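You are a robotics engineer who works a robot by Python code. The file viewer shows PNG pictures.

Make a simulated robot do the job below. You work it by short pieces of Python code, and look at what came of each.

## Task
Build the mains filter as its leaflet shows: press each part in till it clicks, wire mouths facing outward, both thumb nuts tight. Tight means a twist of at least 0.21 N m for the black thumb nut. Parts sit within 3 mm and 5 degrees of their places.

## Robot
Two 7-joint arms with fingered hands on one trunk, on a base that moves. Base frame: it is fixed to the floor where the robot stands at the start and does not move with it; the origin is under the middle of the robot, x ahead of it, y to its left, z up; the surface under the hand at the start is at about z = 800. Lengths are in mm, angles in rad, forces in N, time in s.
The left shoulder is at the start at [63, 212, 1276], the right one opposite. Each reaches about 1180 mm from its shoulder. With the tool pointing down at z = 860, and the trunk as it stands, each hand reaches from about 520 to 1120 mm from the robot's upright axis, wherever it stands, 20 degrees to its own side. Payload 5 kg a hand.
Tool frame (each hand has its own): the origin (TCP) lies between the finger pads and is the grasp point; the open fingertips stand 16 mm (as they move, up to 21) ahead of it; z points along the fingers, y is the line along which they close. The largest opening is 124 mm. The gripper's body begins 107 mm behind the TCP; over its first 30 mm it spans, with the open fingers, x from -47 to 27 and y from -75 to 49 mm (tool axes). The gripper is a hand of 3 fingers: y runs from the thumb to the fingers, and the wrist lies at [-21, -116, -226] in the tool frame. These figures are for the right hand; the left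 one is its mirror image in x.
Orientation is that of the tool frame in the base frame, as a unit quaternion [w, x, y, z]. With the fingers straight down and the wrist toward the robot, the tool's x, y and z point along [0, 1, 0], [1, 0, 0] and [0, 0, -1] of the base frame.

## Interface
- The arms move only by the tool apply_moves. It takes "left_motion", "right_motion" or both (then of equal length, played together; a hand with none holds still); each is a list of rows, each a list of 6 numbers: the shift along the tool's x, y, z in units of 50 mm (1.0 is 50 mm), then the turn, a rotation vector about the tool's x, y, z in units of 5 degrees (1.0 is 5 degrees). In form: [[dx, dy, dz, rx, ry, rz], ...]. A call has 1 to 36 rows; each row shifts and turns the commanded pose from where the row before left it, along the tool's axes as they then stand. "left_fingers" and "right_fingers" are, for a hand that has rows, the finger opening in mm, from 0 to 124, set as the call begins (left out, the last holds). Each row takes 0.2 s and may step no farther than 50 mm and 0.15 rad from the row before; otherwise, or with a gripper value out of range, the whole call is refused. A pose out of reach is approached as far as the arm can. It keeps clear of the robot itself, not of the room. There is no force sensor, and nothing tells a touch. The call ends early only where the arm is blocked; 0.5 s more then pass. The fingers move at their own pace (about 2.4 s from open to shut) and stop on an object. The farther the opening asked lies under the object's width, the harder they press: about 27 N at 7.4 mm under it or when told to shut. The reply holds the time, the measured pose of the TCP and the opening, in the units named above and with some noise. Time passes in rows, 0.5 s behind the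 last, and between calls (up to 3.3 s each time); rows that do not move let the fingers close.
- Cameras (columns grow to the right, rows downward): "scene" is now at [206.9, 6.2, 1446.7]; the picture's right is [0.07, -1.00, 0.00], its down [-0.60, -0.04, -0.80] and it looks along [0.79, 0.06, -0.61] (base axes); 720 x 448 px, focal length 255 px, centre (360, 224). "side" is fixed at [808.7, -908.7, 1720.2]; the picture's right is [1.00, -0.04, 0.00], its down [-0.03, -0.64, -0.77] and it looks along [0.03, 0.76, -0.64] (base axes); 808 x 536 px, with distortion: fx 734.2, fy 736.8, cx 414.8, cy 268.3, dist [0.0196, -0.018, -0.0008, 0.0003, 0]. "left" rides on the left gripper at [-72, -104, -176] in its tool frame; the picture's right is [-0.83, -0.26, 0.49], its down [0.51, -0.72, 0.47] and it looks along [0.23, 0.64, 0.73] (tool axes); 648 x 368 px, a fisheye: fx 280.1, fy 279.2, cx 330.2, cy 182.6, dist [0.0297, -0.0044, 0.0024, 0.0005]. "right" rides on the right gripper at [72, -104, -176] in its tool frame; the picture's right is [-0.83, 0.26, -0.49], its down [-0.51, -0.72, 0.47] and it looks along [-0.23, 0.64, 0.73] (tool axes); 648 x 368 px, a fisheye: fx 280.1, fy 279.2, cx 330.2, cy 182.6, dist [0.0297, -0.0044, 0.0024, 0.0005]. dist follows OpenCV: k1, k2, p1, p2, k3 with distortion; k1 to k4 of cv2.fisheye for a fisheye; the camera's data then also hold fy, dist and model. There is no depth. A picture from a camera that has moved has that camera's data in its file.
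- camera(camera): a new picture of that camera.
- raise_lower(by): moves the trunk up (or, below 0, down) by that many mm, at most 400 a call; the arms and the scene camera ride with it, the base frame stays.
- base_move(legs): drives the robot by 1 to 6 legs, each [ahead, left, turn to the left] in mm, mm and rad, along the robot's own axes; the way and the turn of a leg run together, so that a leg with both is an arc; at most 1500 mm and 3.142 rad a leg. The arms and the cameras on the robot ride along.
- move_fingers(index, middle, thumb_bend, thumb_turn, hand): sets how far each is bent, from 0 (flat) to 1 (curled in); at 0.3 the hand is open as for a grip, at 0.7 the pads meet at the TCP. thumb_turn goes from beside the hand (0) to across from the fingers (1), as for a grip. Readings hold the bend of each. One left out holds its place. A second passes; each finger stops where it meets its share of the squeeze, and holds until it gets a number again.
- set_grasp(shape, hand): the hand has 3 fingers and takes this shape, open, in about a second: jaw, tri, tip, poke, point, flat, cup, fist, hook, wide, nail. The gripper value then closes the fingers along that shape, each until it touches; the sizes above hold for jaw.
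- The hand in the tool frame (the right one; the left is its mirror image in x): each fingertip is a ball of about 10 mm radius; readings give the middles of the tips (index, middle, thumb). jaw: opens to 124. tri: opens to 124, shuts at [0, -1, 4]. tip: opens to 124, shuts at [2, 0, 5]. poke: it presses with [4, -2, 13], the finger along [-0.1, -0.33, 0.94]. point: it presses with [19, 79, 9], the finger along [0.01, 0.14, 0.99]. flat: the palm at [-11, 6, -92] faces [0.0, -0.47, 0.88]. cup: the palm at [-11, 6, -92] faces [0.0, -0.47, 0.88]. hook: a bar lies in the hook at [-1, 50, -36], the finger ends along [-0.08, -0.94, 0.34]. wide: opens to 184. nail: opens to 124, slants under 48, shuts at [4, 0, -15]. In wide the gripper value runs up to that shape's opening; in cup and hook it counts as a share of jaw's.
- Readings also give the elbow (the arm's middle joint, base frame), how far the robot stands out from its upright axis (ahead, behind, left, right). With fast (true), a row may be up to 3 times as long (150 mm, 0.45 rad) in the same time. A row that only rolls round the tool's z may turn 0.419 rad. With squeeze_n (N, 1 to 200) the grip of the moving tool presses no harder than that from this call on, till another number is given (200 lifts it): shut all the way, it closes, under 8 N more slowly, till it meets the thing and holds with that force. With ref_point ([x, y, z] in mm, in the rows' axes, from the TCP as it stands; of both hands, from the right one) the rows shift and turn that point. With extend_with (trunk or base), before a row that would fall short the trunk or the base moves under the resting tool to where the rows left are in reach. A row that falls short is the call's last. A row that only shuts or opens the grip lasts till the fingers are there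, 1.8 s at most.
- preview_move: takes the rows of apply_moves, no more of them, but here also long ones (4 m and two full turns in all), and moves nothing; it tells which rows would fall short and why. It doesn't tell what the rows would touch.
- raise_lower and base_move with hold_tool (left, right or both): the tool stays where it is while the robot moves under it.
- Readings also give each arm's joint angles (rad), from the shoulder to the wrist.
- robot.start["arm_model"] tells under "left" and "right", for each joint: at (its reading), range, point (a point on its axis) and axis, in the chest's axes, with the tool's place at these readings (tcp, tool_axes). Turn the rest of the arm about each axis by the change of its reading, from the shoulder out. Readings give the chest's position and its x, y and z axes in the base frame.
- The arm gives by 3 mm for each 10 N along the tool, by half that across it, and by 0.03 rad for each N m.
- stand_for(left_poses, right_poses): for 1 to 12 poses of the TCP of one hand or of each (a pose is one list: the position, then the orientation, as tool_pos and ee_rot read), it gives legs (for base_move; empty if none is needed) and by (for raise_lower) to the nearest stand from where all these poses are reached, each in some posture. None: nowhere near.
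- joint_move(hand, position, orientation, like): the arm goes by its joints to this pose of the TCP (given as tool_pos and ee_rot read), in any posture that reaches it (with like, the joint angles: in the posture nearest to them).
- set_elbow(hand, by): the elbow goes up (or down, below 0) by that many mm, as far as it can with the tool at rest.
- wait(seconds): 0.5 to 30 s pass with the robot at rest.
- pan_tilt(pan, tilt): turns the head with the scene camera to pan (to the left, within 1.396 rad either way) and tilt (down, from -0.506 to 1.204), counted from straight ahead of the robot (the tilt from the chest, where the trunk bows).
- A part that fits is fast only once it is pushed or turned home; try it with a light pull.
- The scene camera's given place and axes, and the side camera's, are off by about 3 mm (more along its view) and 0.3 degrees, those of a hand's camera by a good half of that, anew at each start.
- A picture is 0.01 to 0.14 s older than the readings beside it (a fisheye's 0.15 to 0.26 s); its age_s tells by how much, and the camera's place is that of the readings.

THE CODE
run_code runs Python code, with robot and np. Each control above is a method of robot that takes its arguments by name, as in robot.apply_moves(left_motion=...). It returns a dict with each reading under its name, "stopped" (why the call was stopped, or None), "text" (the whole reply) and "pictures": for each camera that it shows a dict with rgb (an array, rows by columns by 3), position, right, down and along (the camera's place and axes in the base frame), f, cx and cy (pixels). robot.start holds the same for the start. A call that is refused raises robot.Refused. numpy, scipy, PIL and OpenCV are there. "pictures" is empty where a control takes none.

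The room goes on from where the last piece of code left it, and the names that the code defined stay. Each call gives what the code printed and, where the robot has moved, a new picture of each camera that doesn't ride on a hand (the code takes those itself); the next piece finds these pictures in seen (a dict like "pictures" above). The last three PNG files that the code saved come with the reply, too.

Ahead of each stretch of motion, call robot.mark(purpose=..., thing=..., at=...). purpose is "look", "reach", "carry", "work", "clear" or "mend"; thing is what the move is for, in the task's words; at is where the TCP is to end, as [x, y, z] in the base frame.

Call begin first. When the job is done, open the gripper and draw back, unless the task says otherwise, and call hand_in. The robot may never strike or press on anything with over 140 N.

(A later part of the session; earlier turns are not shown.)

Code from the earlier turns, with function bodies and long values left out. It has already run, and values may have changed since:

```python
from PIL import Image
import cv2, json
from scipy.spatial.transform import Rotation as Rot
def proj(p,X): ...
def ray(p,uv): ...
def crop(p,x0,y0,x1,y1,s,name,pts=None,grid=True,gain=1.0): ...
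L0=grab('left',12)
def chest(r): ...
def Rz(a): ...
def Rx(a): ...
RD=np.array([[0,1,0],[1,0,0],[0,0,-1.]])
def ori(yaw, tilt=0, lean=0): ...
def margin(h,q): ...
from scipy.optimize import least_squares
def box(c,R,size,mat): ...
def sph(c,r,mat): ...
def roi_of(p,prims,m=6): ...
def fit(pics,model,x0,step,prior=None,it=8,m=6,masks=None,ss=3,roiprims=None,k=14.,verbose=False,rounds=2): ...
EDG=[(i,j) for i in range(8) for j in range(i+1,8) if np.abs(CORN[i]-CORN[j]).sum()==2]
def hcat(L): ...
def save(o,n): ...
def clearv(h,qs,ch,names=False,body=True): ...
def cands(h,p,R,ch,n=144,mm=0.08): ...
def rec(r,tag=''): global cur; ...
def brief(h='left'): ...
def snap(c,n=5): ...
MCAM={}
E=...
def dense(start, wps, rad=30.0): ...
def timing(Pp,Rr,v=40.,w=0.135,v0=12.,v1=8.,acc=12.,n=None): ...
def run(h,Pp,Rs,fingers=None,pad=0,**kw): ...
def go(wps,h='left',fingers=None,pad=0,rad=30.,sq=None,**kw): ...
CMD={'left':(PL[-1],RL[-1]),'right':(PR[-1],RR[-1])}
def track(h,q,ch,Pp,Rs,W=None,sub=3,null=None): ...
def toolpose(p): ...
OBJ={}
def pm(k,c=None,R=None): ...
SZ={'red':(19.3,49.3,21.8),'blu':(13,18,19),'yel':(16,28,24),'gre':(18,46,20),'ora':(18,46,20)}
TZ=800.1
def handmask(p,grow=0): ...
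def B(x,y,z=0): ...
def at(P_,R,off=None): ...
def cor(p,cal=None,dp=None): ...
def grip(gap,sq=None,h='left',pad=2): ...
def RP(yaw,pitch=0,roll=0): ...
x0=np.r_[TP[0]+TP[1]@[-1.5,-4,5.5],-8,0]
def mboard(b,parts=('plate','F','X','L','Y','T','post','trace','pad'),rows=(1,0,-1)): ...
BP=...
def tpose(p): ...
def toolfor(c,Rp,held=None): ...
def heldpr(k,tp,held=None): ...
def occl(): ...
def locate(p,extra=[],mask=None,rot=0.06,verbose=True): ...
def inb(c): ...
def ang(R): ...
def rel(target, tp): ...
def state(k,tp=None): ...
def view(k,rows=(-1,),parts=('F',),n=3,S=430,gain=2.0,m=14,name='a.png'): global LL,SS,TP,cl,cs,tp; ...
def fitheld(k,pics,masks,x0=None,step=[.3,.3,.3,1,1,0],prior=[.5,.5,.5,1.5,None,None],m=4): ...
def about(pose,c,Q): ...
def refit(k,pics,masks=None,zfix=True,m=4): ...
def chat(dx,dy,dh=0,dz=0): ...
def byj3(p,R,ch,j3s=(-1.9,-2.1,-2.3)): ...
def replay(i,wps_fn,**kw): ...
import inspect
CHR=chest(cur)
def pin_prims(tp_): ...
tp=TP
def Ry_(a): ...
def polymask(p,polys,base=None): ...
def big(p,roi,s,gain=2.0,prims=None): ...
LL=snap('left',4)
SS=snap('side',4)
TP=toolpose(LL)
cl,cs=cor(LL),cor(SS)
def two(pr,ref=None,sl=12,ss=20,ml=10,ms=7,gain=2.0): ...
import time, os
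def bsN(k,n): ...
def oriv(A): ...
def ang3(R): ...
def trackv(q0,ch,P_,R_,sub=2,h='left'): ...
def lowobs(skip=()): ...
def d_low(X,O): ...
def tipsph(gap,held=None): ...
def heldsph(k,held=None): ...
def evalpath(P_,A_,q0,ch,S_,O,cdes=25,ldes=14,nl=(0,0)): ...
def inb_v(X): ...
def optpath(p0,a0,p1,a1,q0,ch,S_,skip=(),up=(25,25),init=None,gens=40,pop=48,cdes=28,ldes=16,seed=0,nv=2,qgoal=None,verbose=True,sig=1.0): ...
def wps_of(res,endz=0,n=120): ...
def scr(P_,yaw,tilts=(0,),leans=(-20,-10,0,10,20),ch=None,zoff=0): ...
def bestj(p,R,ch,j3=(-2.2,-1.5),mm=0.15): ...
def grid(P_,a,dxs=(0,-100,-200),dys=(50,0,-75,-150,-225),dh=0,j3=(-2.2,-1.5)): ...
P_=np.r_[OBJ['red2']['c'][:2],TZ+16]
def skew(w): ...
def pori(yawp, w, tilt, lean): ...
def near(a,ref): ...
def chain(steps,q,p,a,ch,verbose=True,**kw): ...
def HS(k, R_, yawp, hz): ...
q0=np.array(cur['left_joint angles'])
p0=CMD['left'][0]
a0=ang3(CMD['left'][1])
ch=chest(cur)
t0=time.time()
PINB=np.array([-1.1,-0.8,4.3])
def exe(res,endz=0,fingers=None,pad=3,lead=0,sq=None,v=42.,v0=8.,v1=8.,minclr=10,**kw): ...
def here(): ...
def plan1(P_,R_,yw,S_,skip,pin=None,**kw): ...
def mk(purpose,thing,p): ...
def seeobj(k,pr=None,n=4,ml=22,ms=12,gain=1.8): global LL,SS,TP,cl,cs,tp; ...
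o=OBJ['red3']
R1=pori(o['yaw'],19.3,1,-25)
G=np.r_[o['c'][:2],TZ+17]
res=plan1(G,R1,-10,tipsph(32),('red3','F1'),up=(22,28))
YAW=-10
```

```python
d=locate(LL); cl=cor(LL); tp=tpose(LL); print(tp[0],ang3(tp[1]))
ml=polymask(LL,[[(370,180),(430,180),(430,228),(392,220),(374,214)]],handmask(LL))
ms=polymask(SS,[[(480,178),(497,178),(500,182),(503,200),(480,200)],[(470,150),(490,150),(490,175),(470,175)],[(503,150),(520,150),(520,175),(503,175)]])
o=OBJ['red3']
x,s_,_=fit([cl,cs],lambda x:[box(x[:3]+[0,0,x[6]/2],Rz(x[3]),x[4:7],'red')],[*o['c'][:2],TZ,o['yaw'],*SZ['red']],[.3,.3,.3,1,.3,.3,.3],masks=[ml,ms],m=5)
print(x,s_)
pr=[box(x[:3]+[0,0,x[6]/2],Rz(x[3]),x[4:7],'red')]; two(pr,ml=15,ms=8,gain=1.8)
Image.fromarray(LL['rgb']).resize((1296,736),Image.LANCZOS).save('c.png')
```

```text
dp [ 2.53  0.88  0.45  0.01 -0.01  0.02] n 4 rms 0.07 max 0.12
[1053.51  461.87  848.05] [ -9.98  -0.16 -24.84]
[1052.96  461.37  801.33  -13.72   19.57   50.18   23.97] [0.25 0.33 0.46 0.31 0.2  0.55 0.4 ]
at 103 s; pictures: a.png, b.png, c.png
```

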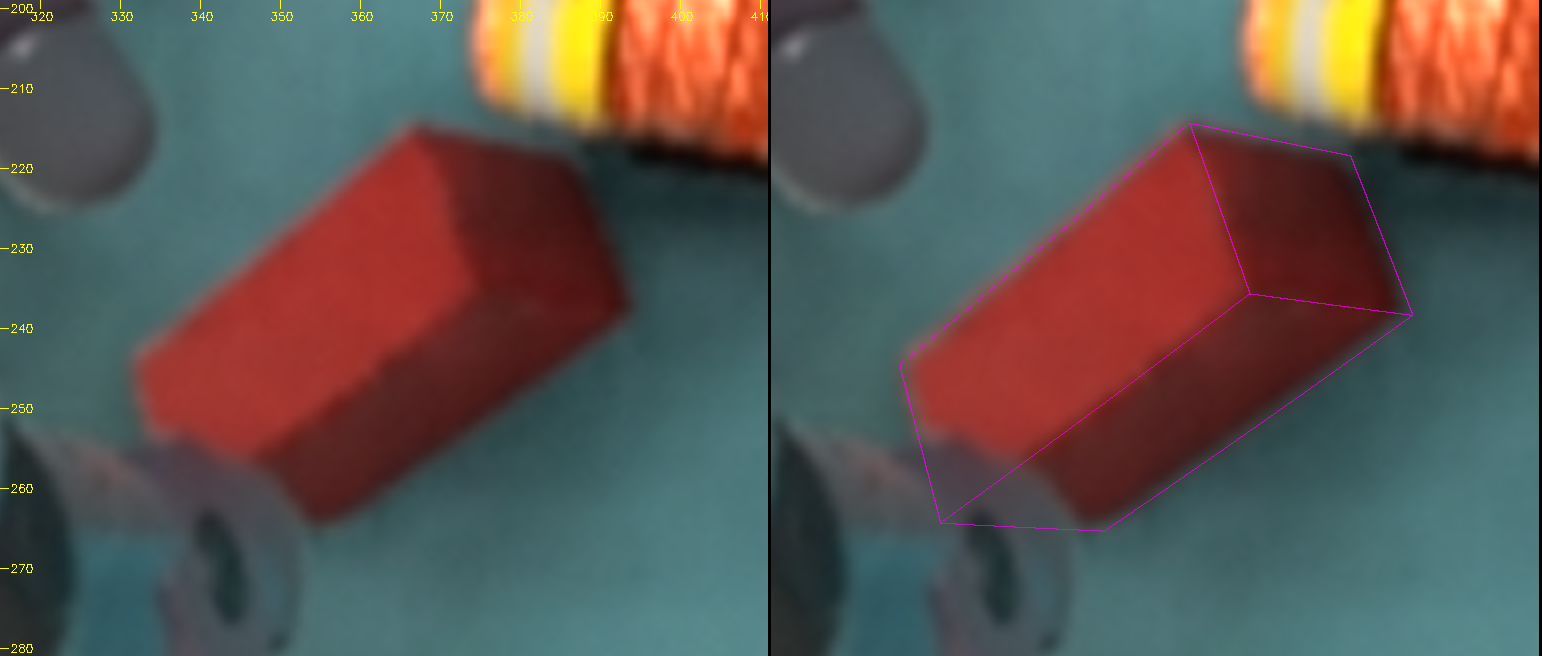

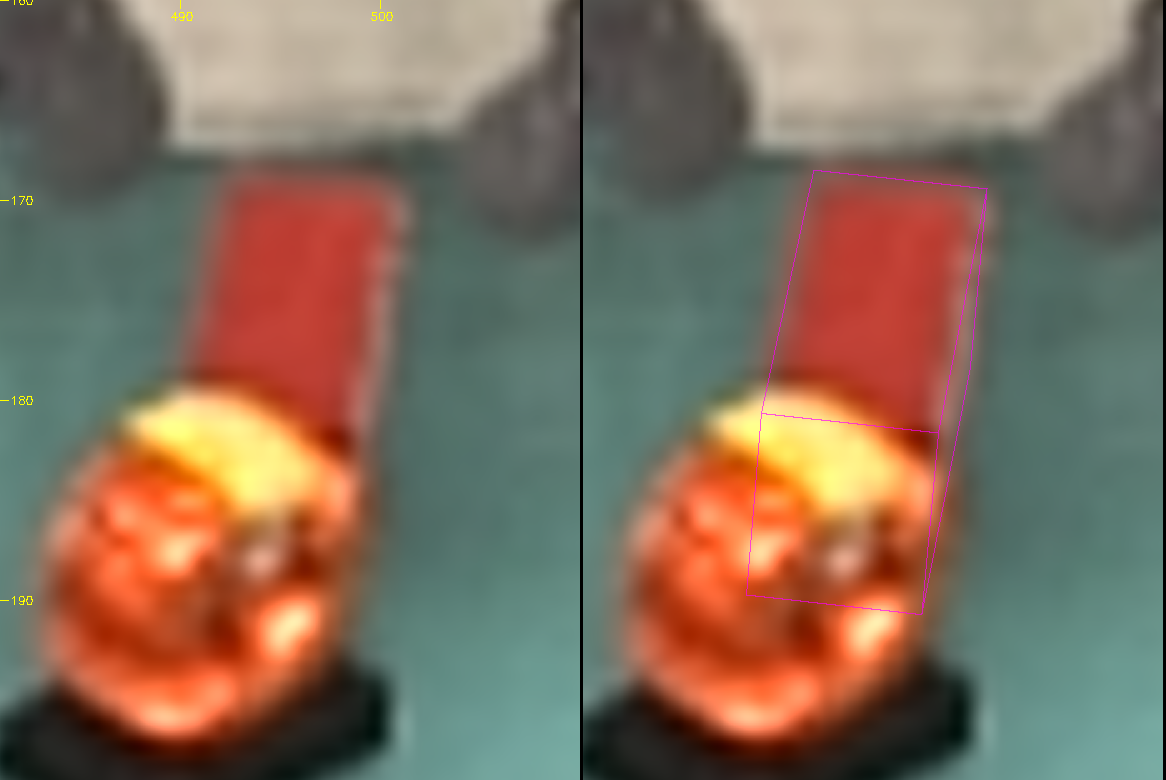

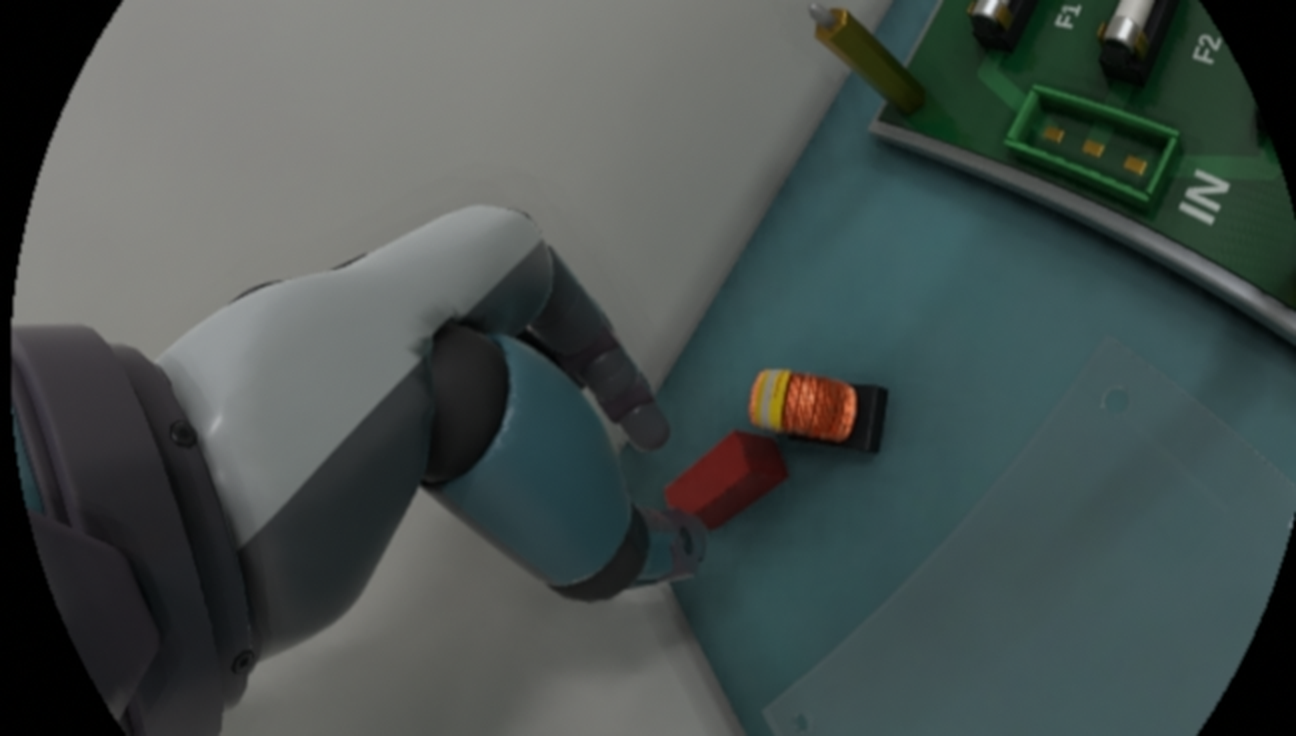

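```python
SZ['red']=np.array([19.2,49.7,23.2]); o['c']=np.r_[x[:2],TZ+SZ['red'][2]/2]; o['yaw']=x[3]
R1=pori(o['yaw'],19.3,0.5,-25); g=at(np.r_[o['c'][:2],TZ+17.3],R1,PINB)
go([rel(g,tp)],v0=6,v1=4)
grip(0,sq=20); 
LL=snap('left',4); SS=snap('side',4); TP=toolpose(LL); d=locate(LL); tp=tpose(LL); cl,cs=cor(LL),cor(SS)
print(tp[0],ang3(tp[1]),'vs goal',tp[0]-g[0],cur['left_fingertips'],cur['left_finger_gap'])
HELD=(tp[1].T@(o['c']-tp[0]),tp[1].T@Rz(o['yaw'])); print(HELD[0])
two(pm('red3'),ml=15,ms=10,gain=1.8)
```

```text
dp [ 1.89  0.84  1.42  0.   -0.01  0.03] n 4 rms 0.11 max 0.19
[1053.8   460.48  823.96] [-10.48  -1.02 -25.15] vs goal [0.28 0.05 0.38] [[-3.1, 17.6, 5.3], [12.8, -5.2, -67.0], [-0.5, -15.1, 3.4]] 17.4
[-3.79 -1.17  9.75]
at 106 s; pictures: scene, side, a.png, b.png
```

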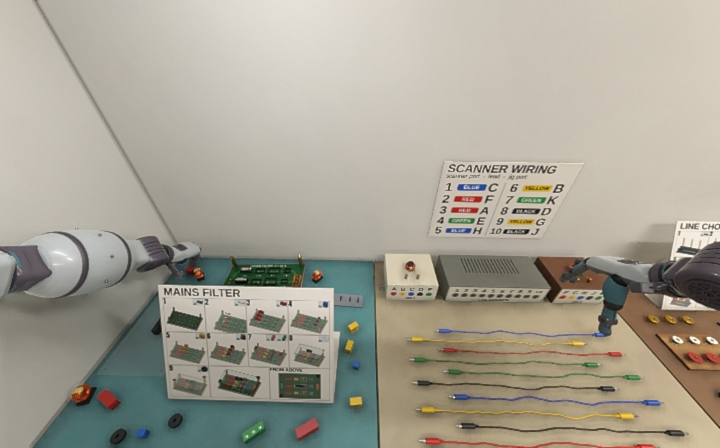

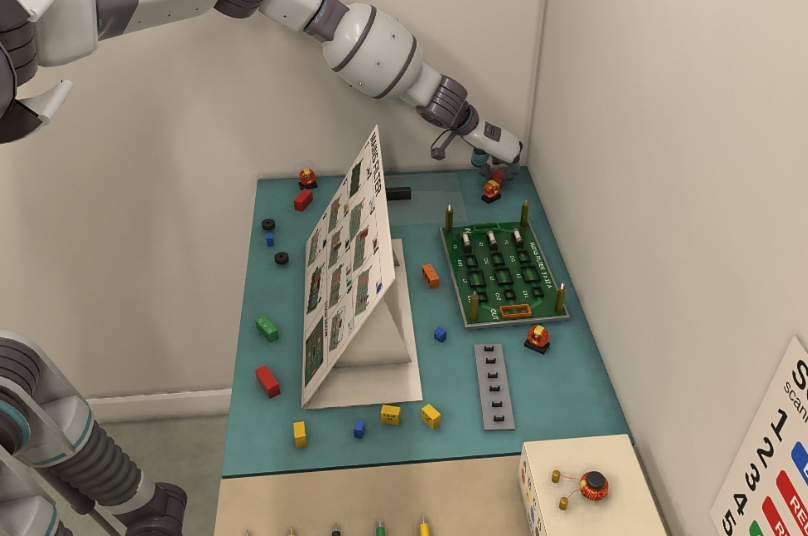

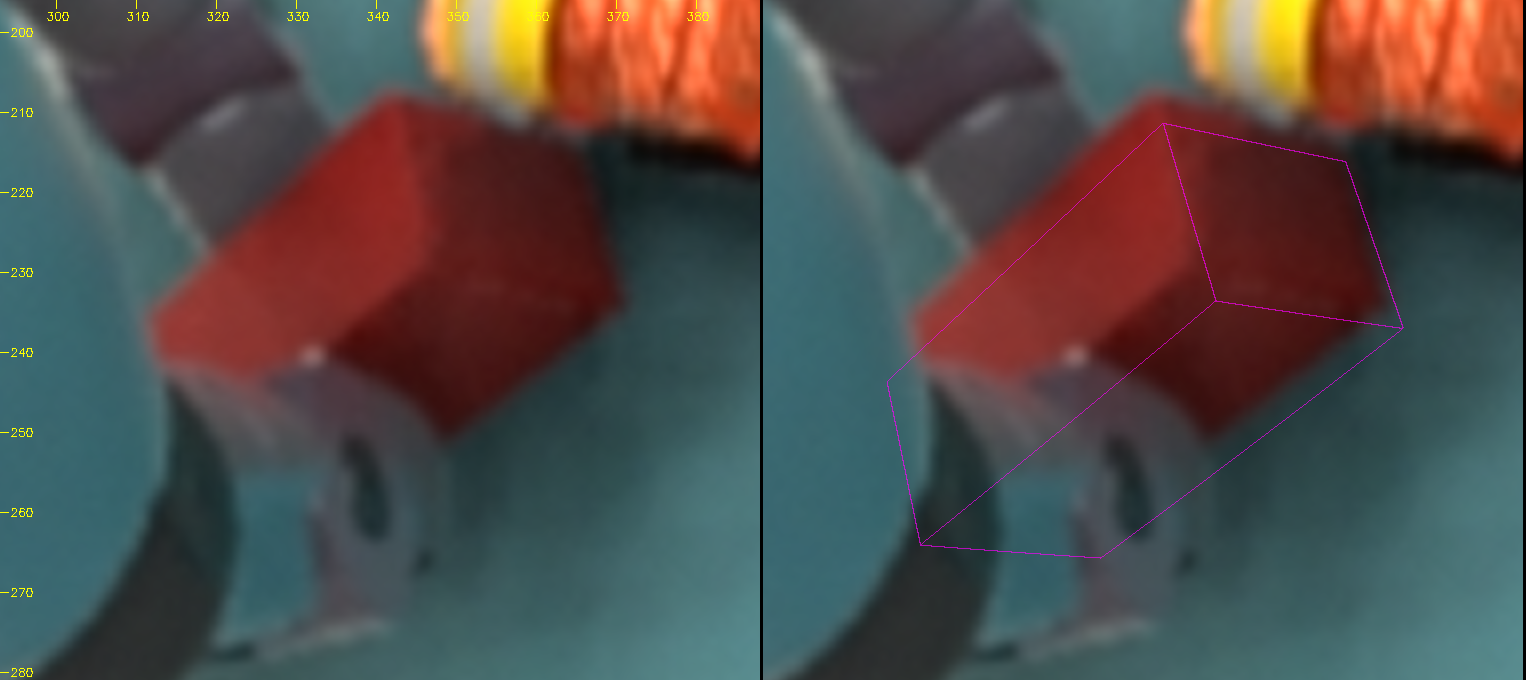

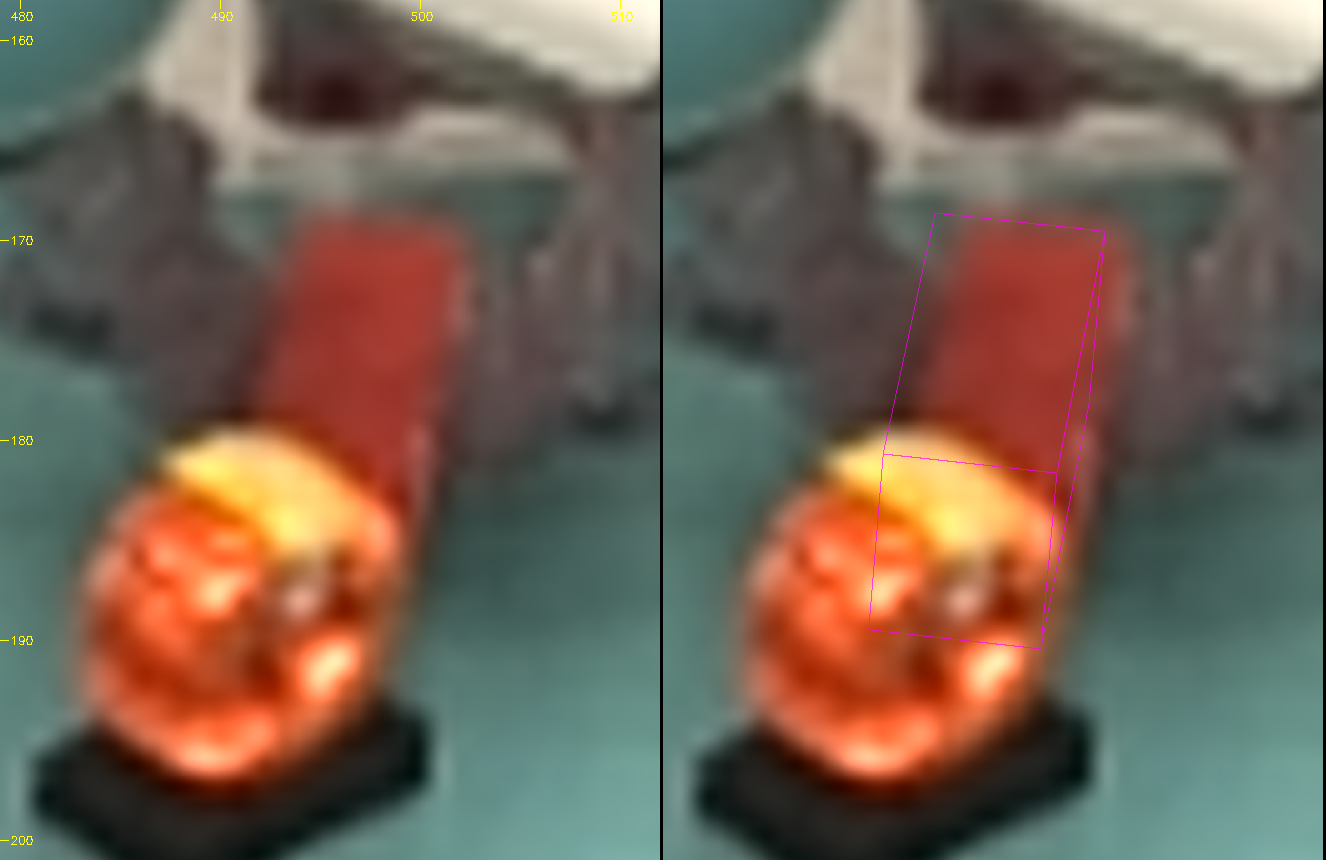

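```python
def inhand(k,ml=None,ms=None,pics=None,prior=[2,2,1.5,4,4,4],step=[.3,.3,.3,1,1,1],m=5,side=True,upd=True,show=True,extra=[],rounds=2,x0=None):
    global HELD
    ml=handmask(LL) if ml is None else ml
    ps=[cl]+([cs] if side else []); mm=[ml]+([ms if ms is not None else np.ones(SS['rgb'].shape[:2],np.uint8)] if side else [])
    if x0 is None:
        e=Rot.from_matrix(tp[1]@HELD[1]).as_euler('ZXY',degrees=True); x0=np.r_[tp[0]+tp[1]@HELD[0],e]
    x,s_,Vs=fit(ps,lambda x:pm(k,x[:3],RP(*x[3:6])),x0,step,prior=prior,masks=mm,m=m,k=25,rounds=rounds)
    print('fit',x,'d',x-x0,'sd',s_); Hn=(tp[1].T@(x[:3]-tp[0]),tp[1].T@RP(*x[3:6])); print('in tool',Hn[0],'board',inb(x[:3]),ang(RP(*x[3:6])))
    if upd: HELD=Hn
    if show: pr=pm(k,x[:3],RP(*x[3:6])); two(pr+extra,ref=pr+extra,ml=12,ms=8,gain=1.8)
    return x
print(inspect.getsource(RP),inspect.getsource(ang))
HELD=(HELD[0]+[0,3,0],HELD[1])
ml=polymask(LL,[[(340,180),(430,180),(430,218),(372,216),(356,211),(346,206)]],handmask(LL))
ms=polymask(SS,[[(480,178),(497,178),(500,182),(503,200),(480,200)]])
x=inhand('red3',ml,ms)
```

```text
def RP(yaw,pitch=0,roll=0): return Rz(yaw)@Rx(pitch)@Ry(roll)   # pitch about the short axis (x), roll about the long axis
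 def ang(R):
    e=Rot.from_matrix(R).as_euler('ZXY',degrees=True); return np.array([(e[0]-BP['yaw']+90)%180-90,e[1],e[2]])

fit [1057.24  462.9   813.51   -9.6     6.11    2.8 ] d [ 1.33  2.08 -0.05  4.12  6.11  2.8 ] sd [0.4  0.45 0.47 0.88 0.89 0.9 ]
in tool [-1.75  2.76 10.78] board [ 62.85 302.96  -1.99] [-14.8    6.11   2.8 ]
at 106 s; pictures: a.png, b.png
```

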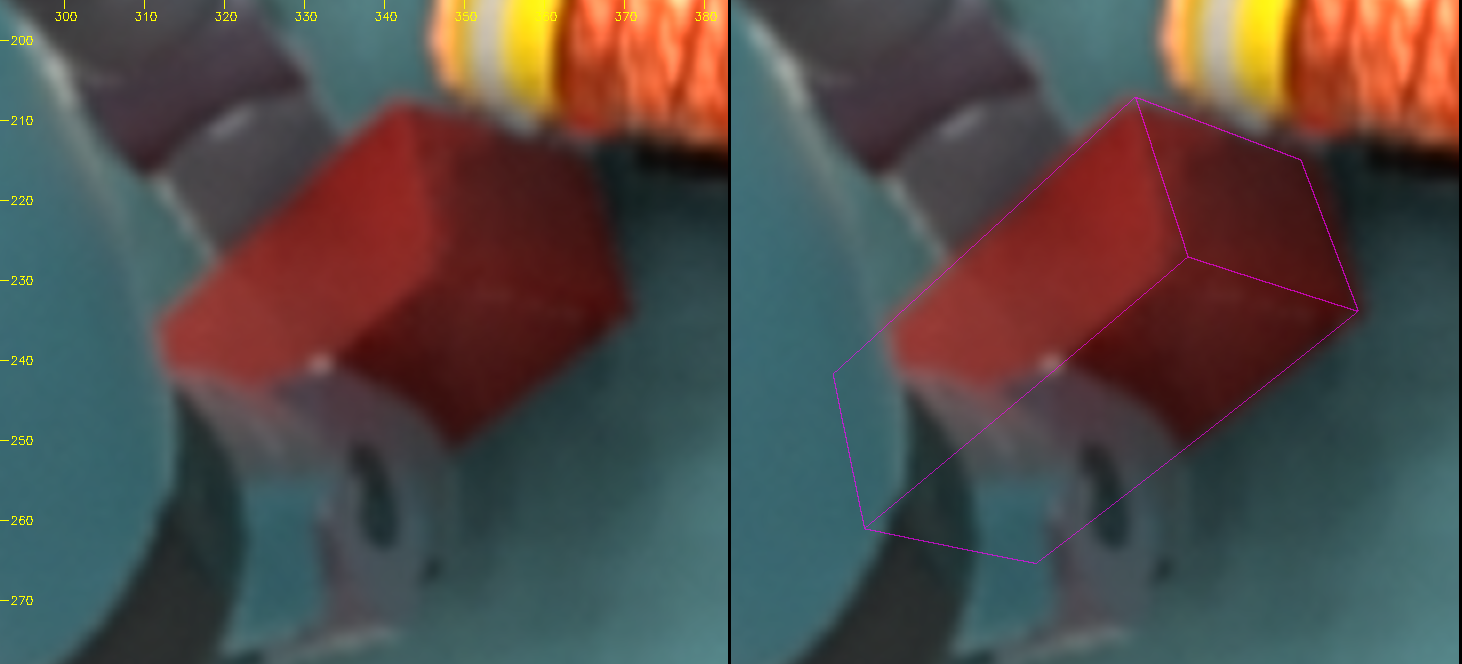

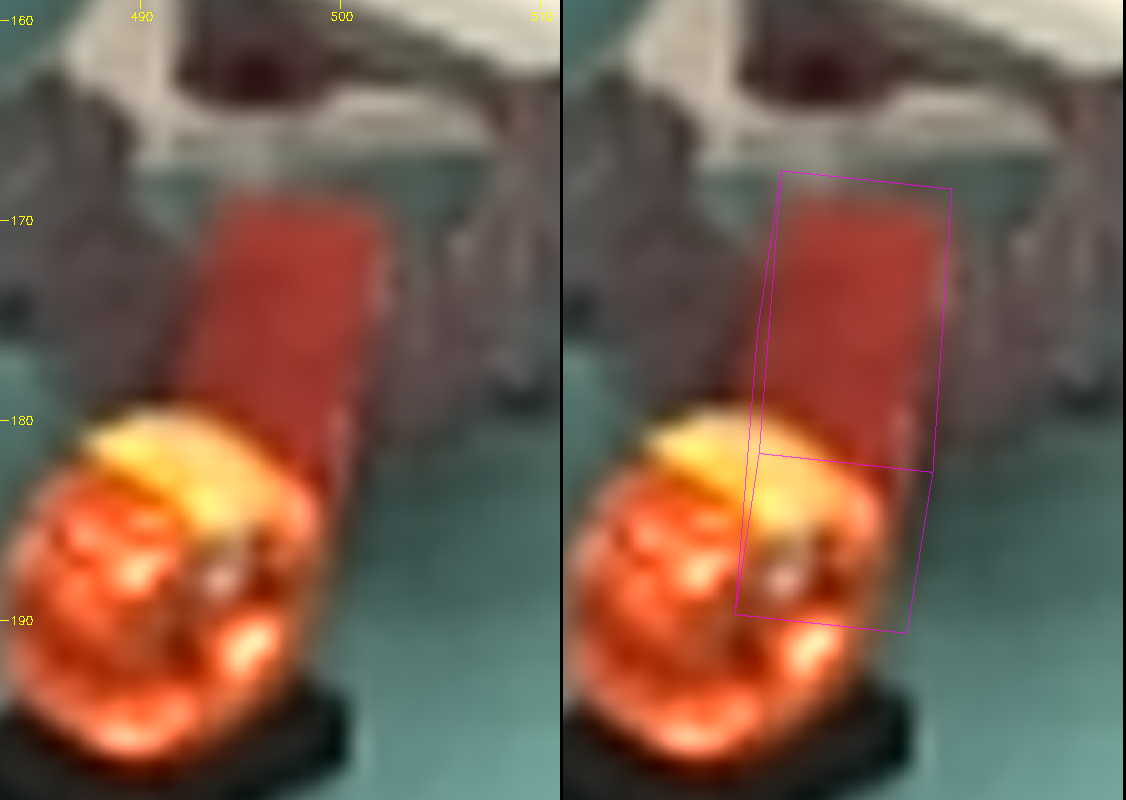

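```python
from scipy.ndimage import map_coordinates
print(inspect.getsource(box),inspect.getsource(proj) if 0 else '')
SG=np.array([[a,b,c] for a in(-1,1) for b in(-1,1) for c in(-1,1)],float)
EDG=[]
for ax in range(3):
    o1,o2=[i for i in range(3) if i!=ax]
    for s1 in(-1,1):
        for s2 in(-1,1): EDG.append((ax,o1,s1,o2,s2))
def boxsamples(p,c,R,h,sp=1.3,internal=True):
    cam=(p['position']-c)@R; out=[]
    for ei,(ax,o1,s1,o2,s2) in enumerate(EDG):
        v1=s1*cam[o1]>h[o1]; v2=s2*cam[o2]>h[o2]
        if not(v1 or v2) or (v1 and v2 and not internal): continue
        a=np.zeros(3); a[o1]=s1; a[o2]=s2; b=a.copy(); a[ax]=-1; b[ax]=1
        U=proj(p,np.array([c+R@(a*h),c+R@(b*h)])); L_=np.linalg.norm(U[1]-U[0]); n=int((L_-3.5)/sp)
        if n<1: continue
        for t in (np.arange(n)+.5)/n*(L_-3.5)/L_+1.75/L_:
            l=a+(b-a)*t; out.append((l,ax,o1 if v1 else -1,o2 if v2 else -1,ei))
    return out
def inmask(m,U):
    return map_coordinates(m.astype(np.float32),[U[...,1],U[...,0]],order=1,mode='constant')>0.99
def img_of(p):
    return p['f32'] if 'f32' in p else p['rgb'].astype(np.float32)
def findedges(p,c,R,h,mask,W=3.0,internal=True,minc=14,occ=None):
    S=boxsamples(p,c,R,h,internal=internal); im=img_of(p); res=[]
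    for l,ax,f1,f2,ei in S:
        X=c+R@(l*h); u,u2=proj(p,np.array([X,X+R[:,ax]*0.5])); t=(u2-u)/np.linalg.norm(u2-u); nrm=np.array([t[1],-t[0]])
        ws=[]
        for f,fo in((f1,f2),(f2,f1)):
            if f<0: continue
            oa=3-ax-f; l2=l.copy(); l2[oa]*=-1; ws.append((proj(p,(c+R@(l2*h))[None])[0]-u)@nrm)
        sil=len(ws)==1
        if not sil and min(abs(ws[0]),abs(ws[1]))<3.5: continue
        if sil and ws[0]>0: nrm=-nrm   # normal points outward
        if occ is not None and occ(p,X): continue
        d=np.arange(-W,W+.01,.25); U=u+d[:,None]*nrm
        if not inmask(mask,U).all(): continue
        pr=np.mean([np.stack([map_coordinates(im[...,k],[U[:,1]+o*t[1],U[:,0]+o*t[0]],order=1) for k in range(3)],1) for o in(-.5,0,.5)],0)
        pr=np.c_[pr@[.3,.59,.11]*1.7,(pr[:,0]-pr[:,1])*.55,(pr[:,2]-pr[:,1])*.55]
        a,b=pr[:4].mean(0),pr[-4:].mean(0); ct=np.linalg.norm(b-a)
        if ct<minc: continue
        al=(pr-a)@(b-a)/ct**2; i=np.where((al[:-1]<.5)&(al[1:]>=.5))[0]
        if len(i)!=1: continue
        i=i[0]; e=d[i]+.25*(.5-al[i])/(al[i+1]-al[i]); sl=(al[min(i+2,len(d)-1)]-al[max(i-1,0)])/.75
        off=np.linalg.norm(pr-a-al[:,None]*(b-a),axis=1).max()/ct
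        w=min(1,ct/45)*min(1,sl/0.38)/(1+(off/0.35)**2)*(1 if sil else 0.7)
        res.append((l,u+e*nrm,nrm,w,sil,ei))
    return res
def efit(pics,masks,x0,size,prior,free=(0,1,2,3,4,5),szprior=None,Ws=(4.5,3.5,3,2.75),sig=0.3,internal=True,extra=None,occ=None,verbose=True,bias=0.0,boxoff=None):
    x0=np.r_[x0,size].astype(float); x=x0.copy(); fr=list(free)+([6,7,8] if szprior else []); pv=np.r_[prior,[szprior or 1]*3].astype(float); bo=np.zeros(3) if boxoff is None else np.array(boxoff)
    for W in Ws:
        R=RP(*x[3:6]); E=[findedges(p,x[:3]+R@bo,R,x[6:]/2,m,W if p['cam']!='side' else min(W,2.75),internal,occ=occ) for p,m in zip(pics,masks)]
        def f(v,raw=False):
            y=x.copy(); y[fr]=v; R=RP(*y[3:6]); o=[]
            for p,e in zip(pics,E):
                if not e: continue
                Lc=np.array([a[0] for a in e]); U=proj(p,y[:3]+(Lc*y[6:]/2+bo)@R.T); r=((np.array([a[1] for a in e])-U)*np.array([a[2] for a in e])).sum(1)-bias*np.array([a[4] for a in e])
                if raw: o.append(r); continue
                r=r/sig; r=np.sign(r)*np.sqrt(2*np.log1p(r**2/2))*np.array([a[3] for a in e])*0.6; o.append(r)
            if raw: return o
            return np.concatenate(o+[((y-x0)/pv)[fr]]+([extra(y)] if extra else []))
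        s=least_squares(f,x[fr]); x[fr]=s.x
    sd=np.zeros(9); sd[fr]=np.sqrt(np.diag(np.linalg.inv(s.jac.T@s.jac)))
    if verbose: print('efit',x,'\n   d',x-x0,'sd',sd[fr],'n',[len(e) for e in E],'mad',[round(float(np.median(np.abs(r))),2) for r in f(s.x,True)])
    return x,E,sd
def showE(pics,E,pr,ref=None,gain=1.8,name='a.png',H=620):
    ims=[]
    for p,e in zip(pics,E):
        roi=[int(v) for v in roi_of(p,ref or pr,10 if p['cam']!='side' else 7)]; s=max(2,min(int(H/(roi[3]-roi[1])),int((1000 if p['cam']!='side' else 560)/(roi[2]-roi[0]))))
        im=np.array(big(p,roi,s,gain,prims=pr)).copy(); s2=im.shape[0]/(roi[3]-roi[1])
        for a in e:
            cv2.circle(im,(int((a[1][0]-roi[0]+.5)*s2),int((a[1][1]-roi[1]+.5)*s2)),2 if a[3]>.4 else 1,(255,255,0) if a[4] else (0,255,255),-1)
        ims.append(im)
    save(hcat(ims),name)
def thumbmask(p,grow=0):
    p=p.get('raw',p); H,W=p['rgb'].shape[:2]; T=np.array(p['st']['left_fingertips'],float)
    t,M=MCAM['left']; fake=dict(L0,position=t,right=M[0],down=M[1],along=M[2]); uv=proj(fake,T); m=np.ones((H,W),np.uint8)
    def hull(cs):
        pts=np.concatenate([np.array(c[:2])+(c[2]+grow)*np.c_[np.cos(np.linspace(0,6.3,24)),np.sin(np.linspace(0,6.3,24))] for c in cs]); cv2.fillConvexPoly(m,cv2.convexHull(np.round(pts).astype(np.int32)),0)
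    op=np.clip((-T[2,1]-24)/48,0,1); mid=np.array([294,270])+np.array([7,13])*min(op*2,1)
    hull([(234,200,43),(270+2*op,232+6*op,45),(*mid,31)]); hull([(*mid,31),(uv[2,0]-3,uv[2,1]-2-10*op,18+4*op),(uv[2,0]-15,uv[2,1]+5,19),(uv[2,0]-2-4*op,uv[2,1]+4*op,14)])
    return m
ml=polymask(LL,[[(340,180),(430,180),(430,216),(372,214),(356,209),(346,204)]],thumbmask(LL))
x0=np.r_[1056.5,460.5,TZ+11.6,-14.5,0,0]
x,E,sd=efit([cl,cs],[ml,ms],x0,SZ['red'],[2,2,1,4,2,3],szprior=1.0)
showE([cl,cs],E,[box(x[:3],RP(*x[3:6]),x[6:],'red')])
```

```text
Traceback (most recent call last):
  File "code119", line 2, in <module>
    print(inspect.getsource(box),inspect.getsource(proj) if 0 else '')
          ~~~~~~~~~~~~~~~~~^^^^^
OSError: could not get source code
at 106 s; pictures: none, as the robot has not moved
```

```python
from scipy.ndimage import map_coordinates
EDG=[]
for ax in range(3):
    o1,o2=[i for i in range(3) if i!=ax]
    for s1 in(-1,1):
        for s2 in(-1,1): EDG.append((ax,o1,s1,o2,s2))
def boxsamples(p,c,R,h,sp=1.3,internal=True):
    cam=(p['position']-c)@R; out=[]
    for ei,(ax,o1,s1,o2,s2) in enumerate(EDG):
        v1=s1*cam[o1]>h[o1]; v2=s2*cam[o2]>h[o2]
        if not(v1 or v2) or (v1 and v2 and not internal): continue
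        a=np.zeros(3); a[o1]=s1; a[o2]=s2; b=a.copy(); a[ax]=-1; b[ax]=1
        U=proj(p,np.array([c+R@(a*h),c+R@(b*h)])); L_=np.linalg.norm(U[1]-U[0]); n=int((L_-3.5)/sp)
        if n<1: continue
        for t in (np.arange(n)+.5)/n*(L_-3.5)/L_+1.75/L_:
            l=a+(b-a)*t; out.append((l,ax,o1 if v1 else -1,o2 if v2 else -1,ei))
    return out
def inmask(m,U):
    return map_coordinates(m,[U[...,1],U[...,0]],order=0,mode='constant')>0.5
def img_of(p):
    return p['f32'] if 'f32' in p else p['rgb'].astype(np.float32)
def findedges(p,c,R,h,mask,W=3.0,internal=True,minc=14,occ=None):
    S=boxsamples(p,c,R,h,internal=internal); im=[np.ascontiguousarray(img_of(p)[...,k]) for k in range(3)]; res=[]; cu=proj(p,c[None])[0]
    for l,ax,f1,f2,ei in S:
        X=c+R@(l*h); u,u2=proj(p,np.array([X,X+R[:,ax]*0.5])); t=(u2-u)/np.linalg.norm(u2-u); nrm=np.array([t[1],-t[0]])
        ws=[]
        for f in(f1,f2):
            if f<0: continue
            oa=3-ax-f; l2=l.copy(); l2[oa]*=-1; ws.append((proj(p,(c+R@(l2*h))[None])[0]-u)@nrm)
        sil=len(ws)==1
        if not sil and min(abs(ws[0]),abs(ws[1]))<3.5: continue
        if sil and (cu-u)@nrm>0: nrm=-nrm   # normal points outward
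        if occ is not None and occ(p,X): continue
        d=np.arange(-W,W+.01,.25); U=u+d[:,None]*nrm
        if not inmask(mask,U).all(): continue
        pr=np.mean([np.stack([map_coordinates(im[k],[U[:,1]+o*t[1],U[:,0]+o*t[0]],order=1) for k in range(3)],1) for o in(-.5,0,.5)],0)
        pr=np.c_[pr@[.3,.59,.11]*1.7,(pr[:,0]-pr[:,1])*.55,(pr[:,2]-pr[:,1])*.55]
        a,b=pr[:4].mean(0),pr[-4:].mean(0); ct=np.linalg.norm(b-a)
        if ct<minc: continue
        al=(pr-a)@(b-a)/ct**2; i=np.where((al[:-1]<.5)&(al[1:]>=.5))[0]
        if len(i)!=1: continue
        i=i[0]; e=d[i]+.25*(.5-al[i])/(al[i+1]-al[i]); sl=(al[min(i+2,len(d)-1)]-al[max(i-1,0)])/.75
        off=np.linalg.norm(pr-a-al[:,None]*(b-a),axis=1).max()/ct
        w=min(1,ct/45)*min(1,sl/0.38)/(1+(off/0.35)**2)*(1 if sil else 0.7)
        res.append((l,u+e*nrm,nrm,w,sil,ei))
    return res
def efit(pics,masks,x0,size,prior,free=(0,1,2,3,4,5),szprior=None,Ws=(4.5,3.5,3,2.75),sig=0.3,internal=True,extra=None,occ=None,verbose=True,bias=0.0,boxoff=None):
    x0=np.r_[x0,size].astype(float); x=x0.copy(); fr=list(free)+([6,7,8] if szprior else []); pv=np.r_[prior,[szprior or 1]*3].astype(float); bo=np.zeros(3) if boxoff is None else np.array(boxoff)
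    for W in Ws:
        R=RP(*x[3:6]); E=[findedges(p,x[:3]+R@bo,R,x[6:]/2,m,W if p['cam']!='side' else min(W,2.75),internal,occ=occ) for p,m in zip(pics,masks)]
        def f(v,raw=False):
            y=x.copy(); y[fr]=v; R=RP(*y[3:6]); o=[]
            for p,e in zip(pics,E):
                if not e: continue
                Lc=np.array([a[0] for a in e]); U=proj(p,y[:3]+(Lc*y[6:]/2+bo)@R.T); r=((np.array([a[1] for a in e])-U)*np.array([a[2] for a in e])).sum(1)-bias*np.array([a[4] for a in e])
                if raw: o.append(r); continue
                r=r/sig; r=np.sign(r)*np.sqrt(2*np.log1p(r**2/2))*np.array([a[3] for a in e])*0.6; o.append(r)
            if raw: return o
            return np.concatenate(o+[((y-x0)/pv)[fr]]+([extra(y)] if extra else []))
        s=least_squares(f,x[fr],diff_step=None,x_scale=1.0); x[fr]=s.x
    sd=np.zeros(9); sd[fr]=np.sqrt(np.diag(np.linalg.inv(s.jac.T@s.jac)))
    if verbose: print('efit',x,'\n   d',x-x0,'sd',sd[fr],'n',[len(e) for e in E],'mad',[round(float(np.median(np.abs(r))),2) for r in f(s.x,True)])
    return x,E,sd
def showE(pics,E,pr,ref=None,gain=1.8,name='a.png',H=620):
    ims=[]
    for p,e in zip(pics,E):
        roi=[int(v) for v in roi_of(p,ref or pr,10 if p['cam']!='side' else 7)]; s=max(2,min(int(H/(roi[3]-roi[1])),int((1000 if p['cam']!='side' else 560)/(roi[2]-roi[0]))))
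        im=np.array(big(p,roi,s,gain,prims=pr)).copy(); s2=im.shape[0]/(roi[3]-roi[1])
        for a in e:
            cv2.circle(im,(int((a[1][0]-roi[0]+.5)*s2),int((a[1][1]-roi[1]+.5)*s2)),2 if a[3]>.4 else 1,(255,255,0) if a[4] else (0,255,255),-1)
        ims.append(im)
    save(hcat(ims),name)
def thumbmask(p,grow=0):
    p=p.get('raw',p); H,W=p['rgb'].shape[:2]; T=np.array(p['st']['left_fingertips'],float)
    t,M=MCAM['left']; fake=dict(L0,position=t,right=M[0],down=M[1],along=M[2]); uv=proj(fake,T); m=np.ones((H,W),np.uint8)
    def hull(cs):
        pts=np.concatenate([np.array(c[:2])+(c[2]+grow)*np.c_[np.cos(np.linspace(0,6.3,24)),np.sin(np.linspace(0,6.3,24))] for c in cs]); cv2.fillConvexPoly(m,cv2.convexHull(np.round(pts).astype(np.int32)),0)
    op=np.clip((-T[2,1]-24)/48,0,1); mid=np.array([294,270])+np.array([7,13])*min(op*2,1)
    hull([(234,200,43),(270+2*op,232+6*op,45),(*mid,31)]); hull([(*mid,31),(uv[2,0]-3,uv[2,1]-2-10*op,18+4*op),(uv[2,0]-15,uv[2,1]+5,19),(uv[2,0]-2-4*op,uv[2,1]+4*op,14)])
    return m
ml=polymask(LL,[[(340,180),(430,180),(430,216),(372,214),(356,209),(346,204)]],thumbmask(LL))
x0=np.r_[1056.5,460.5,TZ+11.6,-14.5,0,0]
x,E,sd=efit([cl,cs],[ml,ms],x0,SZ['red'],[2,2,1,4,2,3],szprior=1.0)
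showE([cl,cs],E,[box(x[:3],RP(*x[3:6]),x[6:],'red')])
```

```text
efit [1056.28  460.67  813.84  -14.06    0.19    2.72   19.06   49.73   23.9 ] 
   d [-0.22  0.17  0.34  0.44  0.19  2.72 -0.14  0.03  0.7 ] sd [0.72 0.8  0.76 1.4  1.44 1.18 0.38 0.94 0.53] n [69, 12] mad [0.1, 0.2]
at 106 s; pictures: a.png
```

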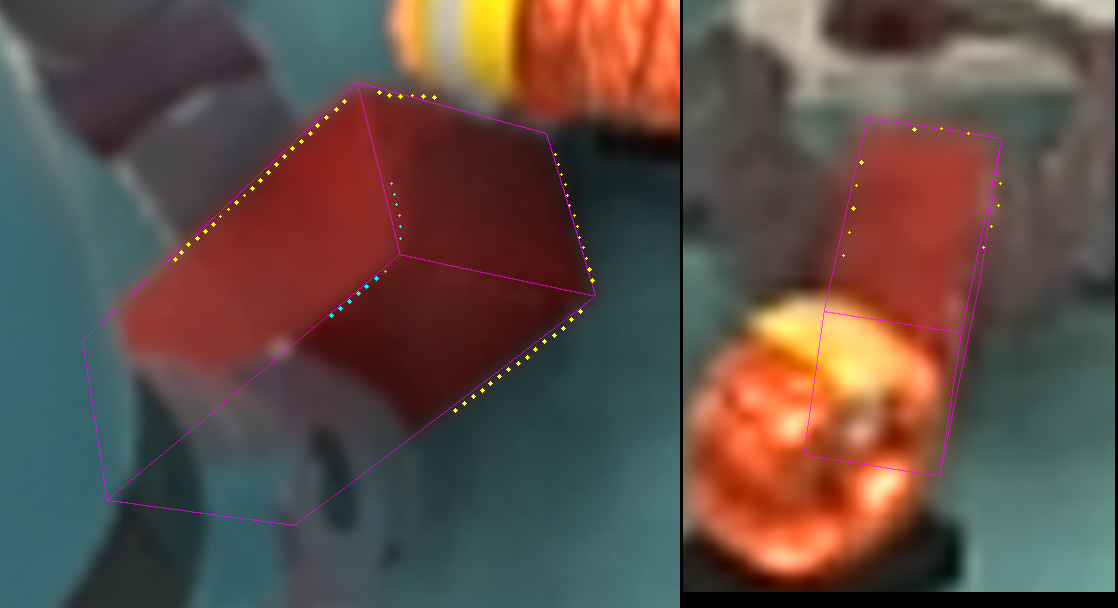

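```python
fk_=dict(cl); a=np.zeros_like(cl['f32']); a[110,110]=200; fk_['f32']=a; fk_['rgb']=a.astype(np.uint8)
im=np.array(crop(fk_,100,100,120,120,10,None,gain=1.0)).astype(float)[60:160,60:160,2]
yy,xx=np.mgrid[60:160,60:160]; print((im*xx).sum()/im.sum(),(im*yy).sum()/im.sum())
# overlay of a tiny sphere on the ray through (110,110)
X=cl['position']+200*ray(cl,np.array([[110.,110.]]))[0]; print(proj(cl,X[None]))
a=np.zeros_like(cl['f32']); fk_['f32']=a; fk_['rgb']=a.astype(np.uint8)
im=np.array(big(fk_,(100,100,120,120),10,1.0,prims=[sph(X,2,'s')])).astype(float)[60:160,60:160,0]; print((im*xx).sum()/im.sum(),(im*yy).sum()/im.sum())
# compare the two fits on parts seen by the side camera
for k in('red1','yel1','blue2','green'):
    o_=OBJ[k]; one=np.ones(SS['rgb'].shape[:2],np.uint8)
    xa,_,_=fit([cs],lambda x:pm(k,x[:3],Rz(x[3])),[*o_['c'],o_['yaw']],[.3,.3,0,1])
    xb,E,sd=efit([cs],[one],[*o_['c'],o_['yaw'],0,0],SZ[k[:3]],[3,3,1,5,1,1],free=(0,1,3),verbose=False)
    print(k,xa,xb[:4],sd[[0,1,3]])
```

```text
100.0 100.0
[[110. 110.]]
100.35265700483092 100.34782608695652
red1 [ 607.2  -110.72  812.8    30.81] [ 607.18 -110.52  812.8    31.05] [0.21 0.28 0.66]
yel1 [ 667.78 -218.4   813.9     8.03] [ 667.66 -218.38  813.9     9.  ] [0.21 0.37 1.19]
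blue2 [ 757.57 -211.05  811.4   -13.71] [ 757.61 -211.19  811.4   -14.73] [0.39 0.53 3.47]
green [592.98  11.21 811.9   37.03] [592.89  11.11 811.9   37.36] [0.41 0.58 1.12]
at 106 s; pictures: none, as the robot has not moved
```

```python
src=inspect.getsource(showE).replace('+.5)*s2',')*s2'); exec(src)
SZ['red']=np.array([19.1,49.7,23.6])
def setheld(x): 
    global HELD
    HELD=(tp[1].T@(x[:3]-tp[0]),tp[1].T@RP(*x[3:6])); print('held',HELD[0],'board',inb(x[:3]),ang(RP(*x[3:6])))
def xheld(t_=None):
    t_=t_ or tp; return np.r_[t_[0]+t_[1]@HELD[0],Rot.from_matrix(t_[1]@HELD[1]).as_euler('ZXY',degrees=True)]
setheld(x)
def planto(k,cb,Rp,yw,gap,skip,**kw):
    p1,R1=toolfor(cb,Rp); q,p,a,ch=here(); a1=near(ang3(R1),yw); print('hand',p1,a1)
    return optpath(p,a,p1,a1,q,ch,tipsph(gap,heldsph(k)),skip,**kw)
RPP=Rz(BP['yaw'])
res=planto('red3',B(52,76,11.8),RPP,8,17,('red3','F1'),up=(20,30))
```

```text
held [-3.74  2.23  9.46] board [ 61.7  300.82  -1.66] [-19.26   0.19   2.72]
hand [1064.25  234.89  837.3 ] [  8.79  -3.72 -24.79]
cost 499 len 307 zmax 897 | clr min 12 end 12 low 16 | margin 0.37 J6max -0.27 | qend [ 1.65  0.89 -2.17  1.5   0.5  -0.93  1.33]
at 106 s; pictures: none, as the robot has not moved
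```

```python
res=planto('red3',B(52,76,11.8),RPP@Ry_(2.5),8,17,('red3','F1'),up=(20,30))
mk('carry','red fuse cover',res['p1'])
exe(res,endz=26,v0=5); YAW=8
def seeheld(k,n=4):
    global LL,SS,TP,cl,cs,tp
    LL=snap('left',n); SS=snap('side',n); TP=toolpose(LL); locate(LL,extra=heldpr(k,TP) if k else []); tp=tpose(LL); cl,cs=cor(LL),cor(SS)
    print('tool',tp[0],ang3(tp[1]),'err',tp[0]-CMD['left'][0],ang3(tp[1])-ang3(CMD['left'][1]),'tips',cur['left_fingertips'][::2],'gap',cur['left_finger_gap'])
    if k: state(k,tp)
def handocc(p,X):
    # side picture: is the point hidden by a finger?
    if p['cam']!='side': return False
    T=np.array(cur['left_fingertips']); S_=[(T[0],10),(T[2],12),(T[0]+[0,10,-10],10),(T[2]+[0,-8,-11],12),(T[0]+[0,18,-20],11),(T[2]+[0,-12,-22],14),(T[2]+[0,-12,-40],16),(T[0]+[0,24,-38],12),([13,0,-62],16),([15,25,-42],13),([16,12,-45],12)]
    d=p['position']-X; d/=np.linalg.norm(d)
    for c,r in S_:
        v=tp[0]+tp[1]@np.array(c,float)-X; t=v@d
        if t>2 and np.linalg.norm(v-t*d)<r+2.5: return True
    return False
ONE=np.ones((536,808),np.uint8)
def meas(k,prior=[1.5,1.5,1.5,3,3,3],extra=[],ml=None,ms=None,upd=True,**kw):
    x,E,sd=efit([cl,cs],[thumbmask(LL) if ml is None else ml,ONE if ms is None else ms],xheld(),SZ[k[:3]],prior,occ=handocc,**kw)
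    if upd: setheld(x)
    else: print('board',inb(x[:3]),ang(RP(*x[3:6])))
    pr=[box(x[:3],RP(*x[3:6]),x[6:],'p')]; showE([cl,cs],E,pr+extra,ref=pr+extra); return x
seeheld('red3'); x=meas('red3',extra=mboard(BP,('F',),(1,)),upd=False)
```

```text
hand [1064.69  234.93  837.41] [  8.79  -1.23 -24.95]
cost 457 len 305 zmax 897 | clr min 12 end 12 low 15 | margin 0.46 J6max -0.27 | qend [ 1.59  0.9  -2.06  1.48  0.55 -0.95  1.21]
rows 10 minclr 23 bulge/Lwall margin 0.46 dq 0.21 pred [ 1.63  0.92 -2.06  1.52  0.58 -0.97  1.18]
t 108.8 stop None | left [1065.4, 235.6, 860.5] gap 17.3 q [ 1.62  0.92 -2.06  1.5   0.59 -0.96  1.18] E [636.5, 325.4, 1314.7] clr 24 pip/Bwall chest [309.0, -250.4, 1371.8]
dp [ 0.3   1.07  1.18 -0.01  0.01  0.05] n 25 rms 0.26 max 0.72
tool [1065.75  235.17  861.17] [  9.04  -0.76 -24.59] err [ 1.06  0.24 -2.24] [0.26 0.47 0.35] tips [[-3.1, 17.6, 5.3], [-0.5, -15.1, 3.4]] gap 17.3
part in board [52.99 76.09 35.54] ang [ 0.25 -0.38  2.95]
efit [1068.05  235.34  851.06    4.1    -2.07    2.94   19.1    49.7    23.6 ] 
   d [ 0.05 -0.74  0.02 -1.36 -1.69 -0.01  0.    0.    0.  ] sd [0.46 0.54 0.62 0.72 0.86 1.21] n [99, 37] mad [0.19, 0.16]
board [52.98 75.35 35.56] [-1.11 -2.07  2.94]
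at 109 s; pictures: scene, side, a.png
```

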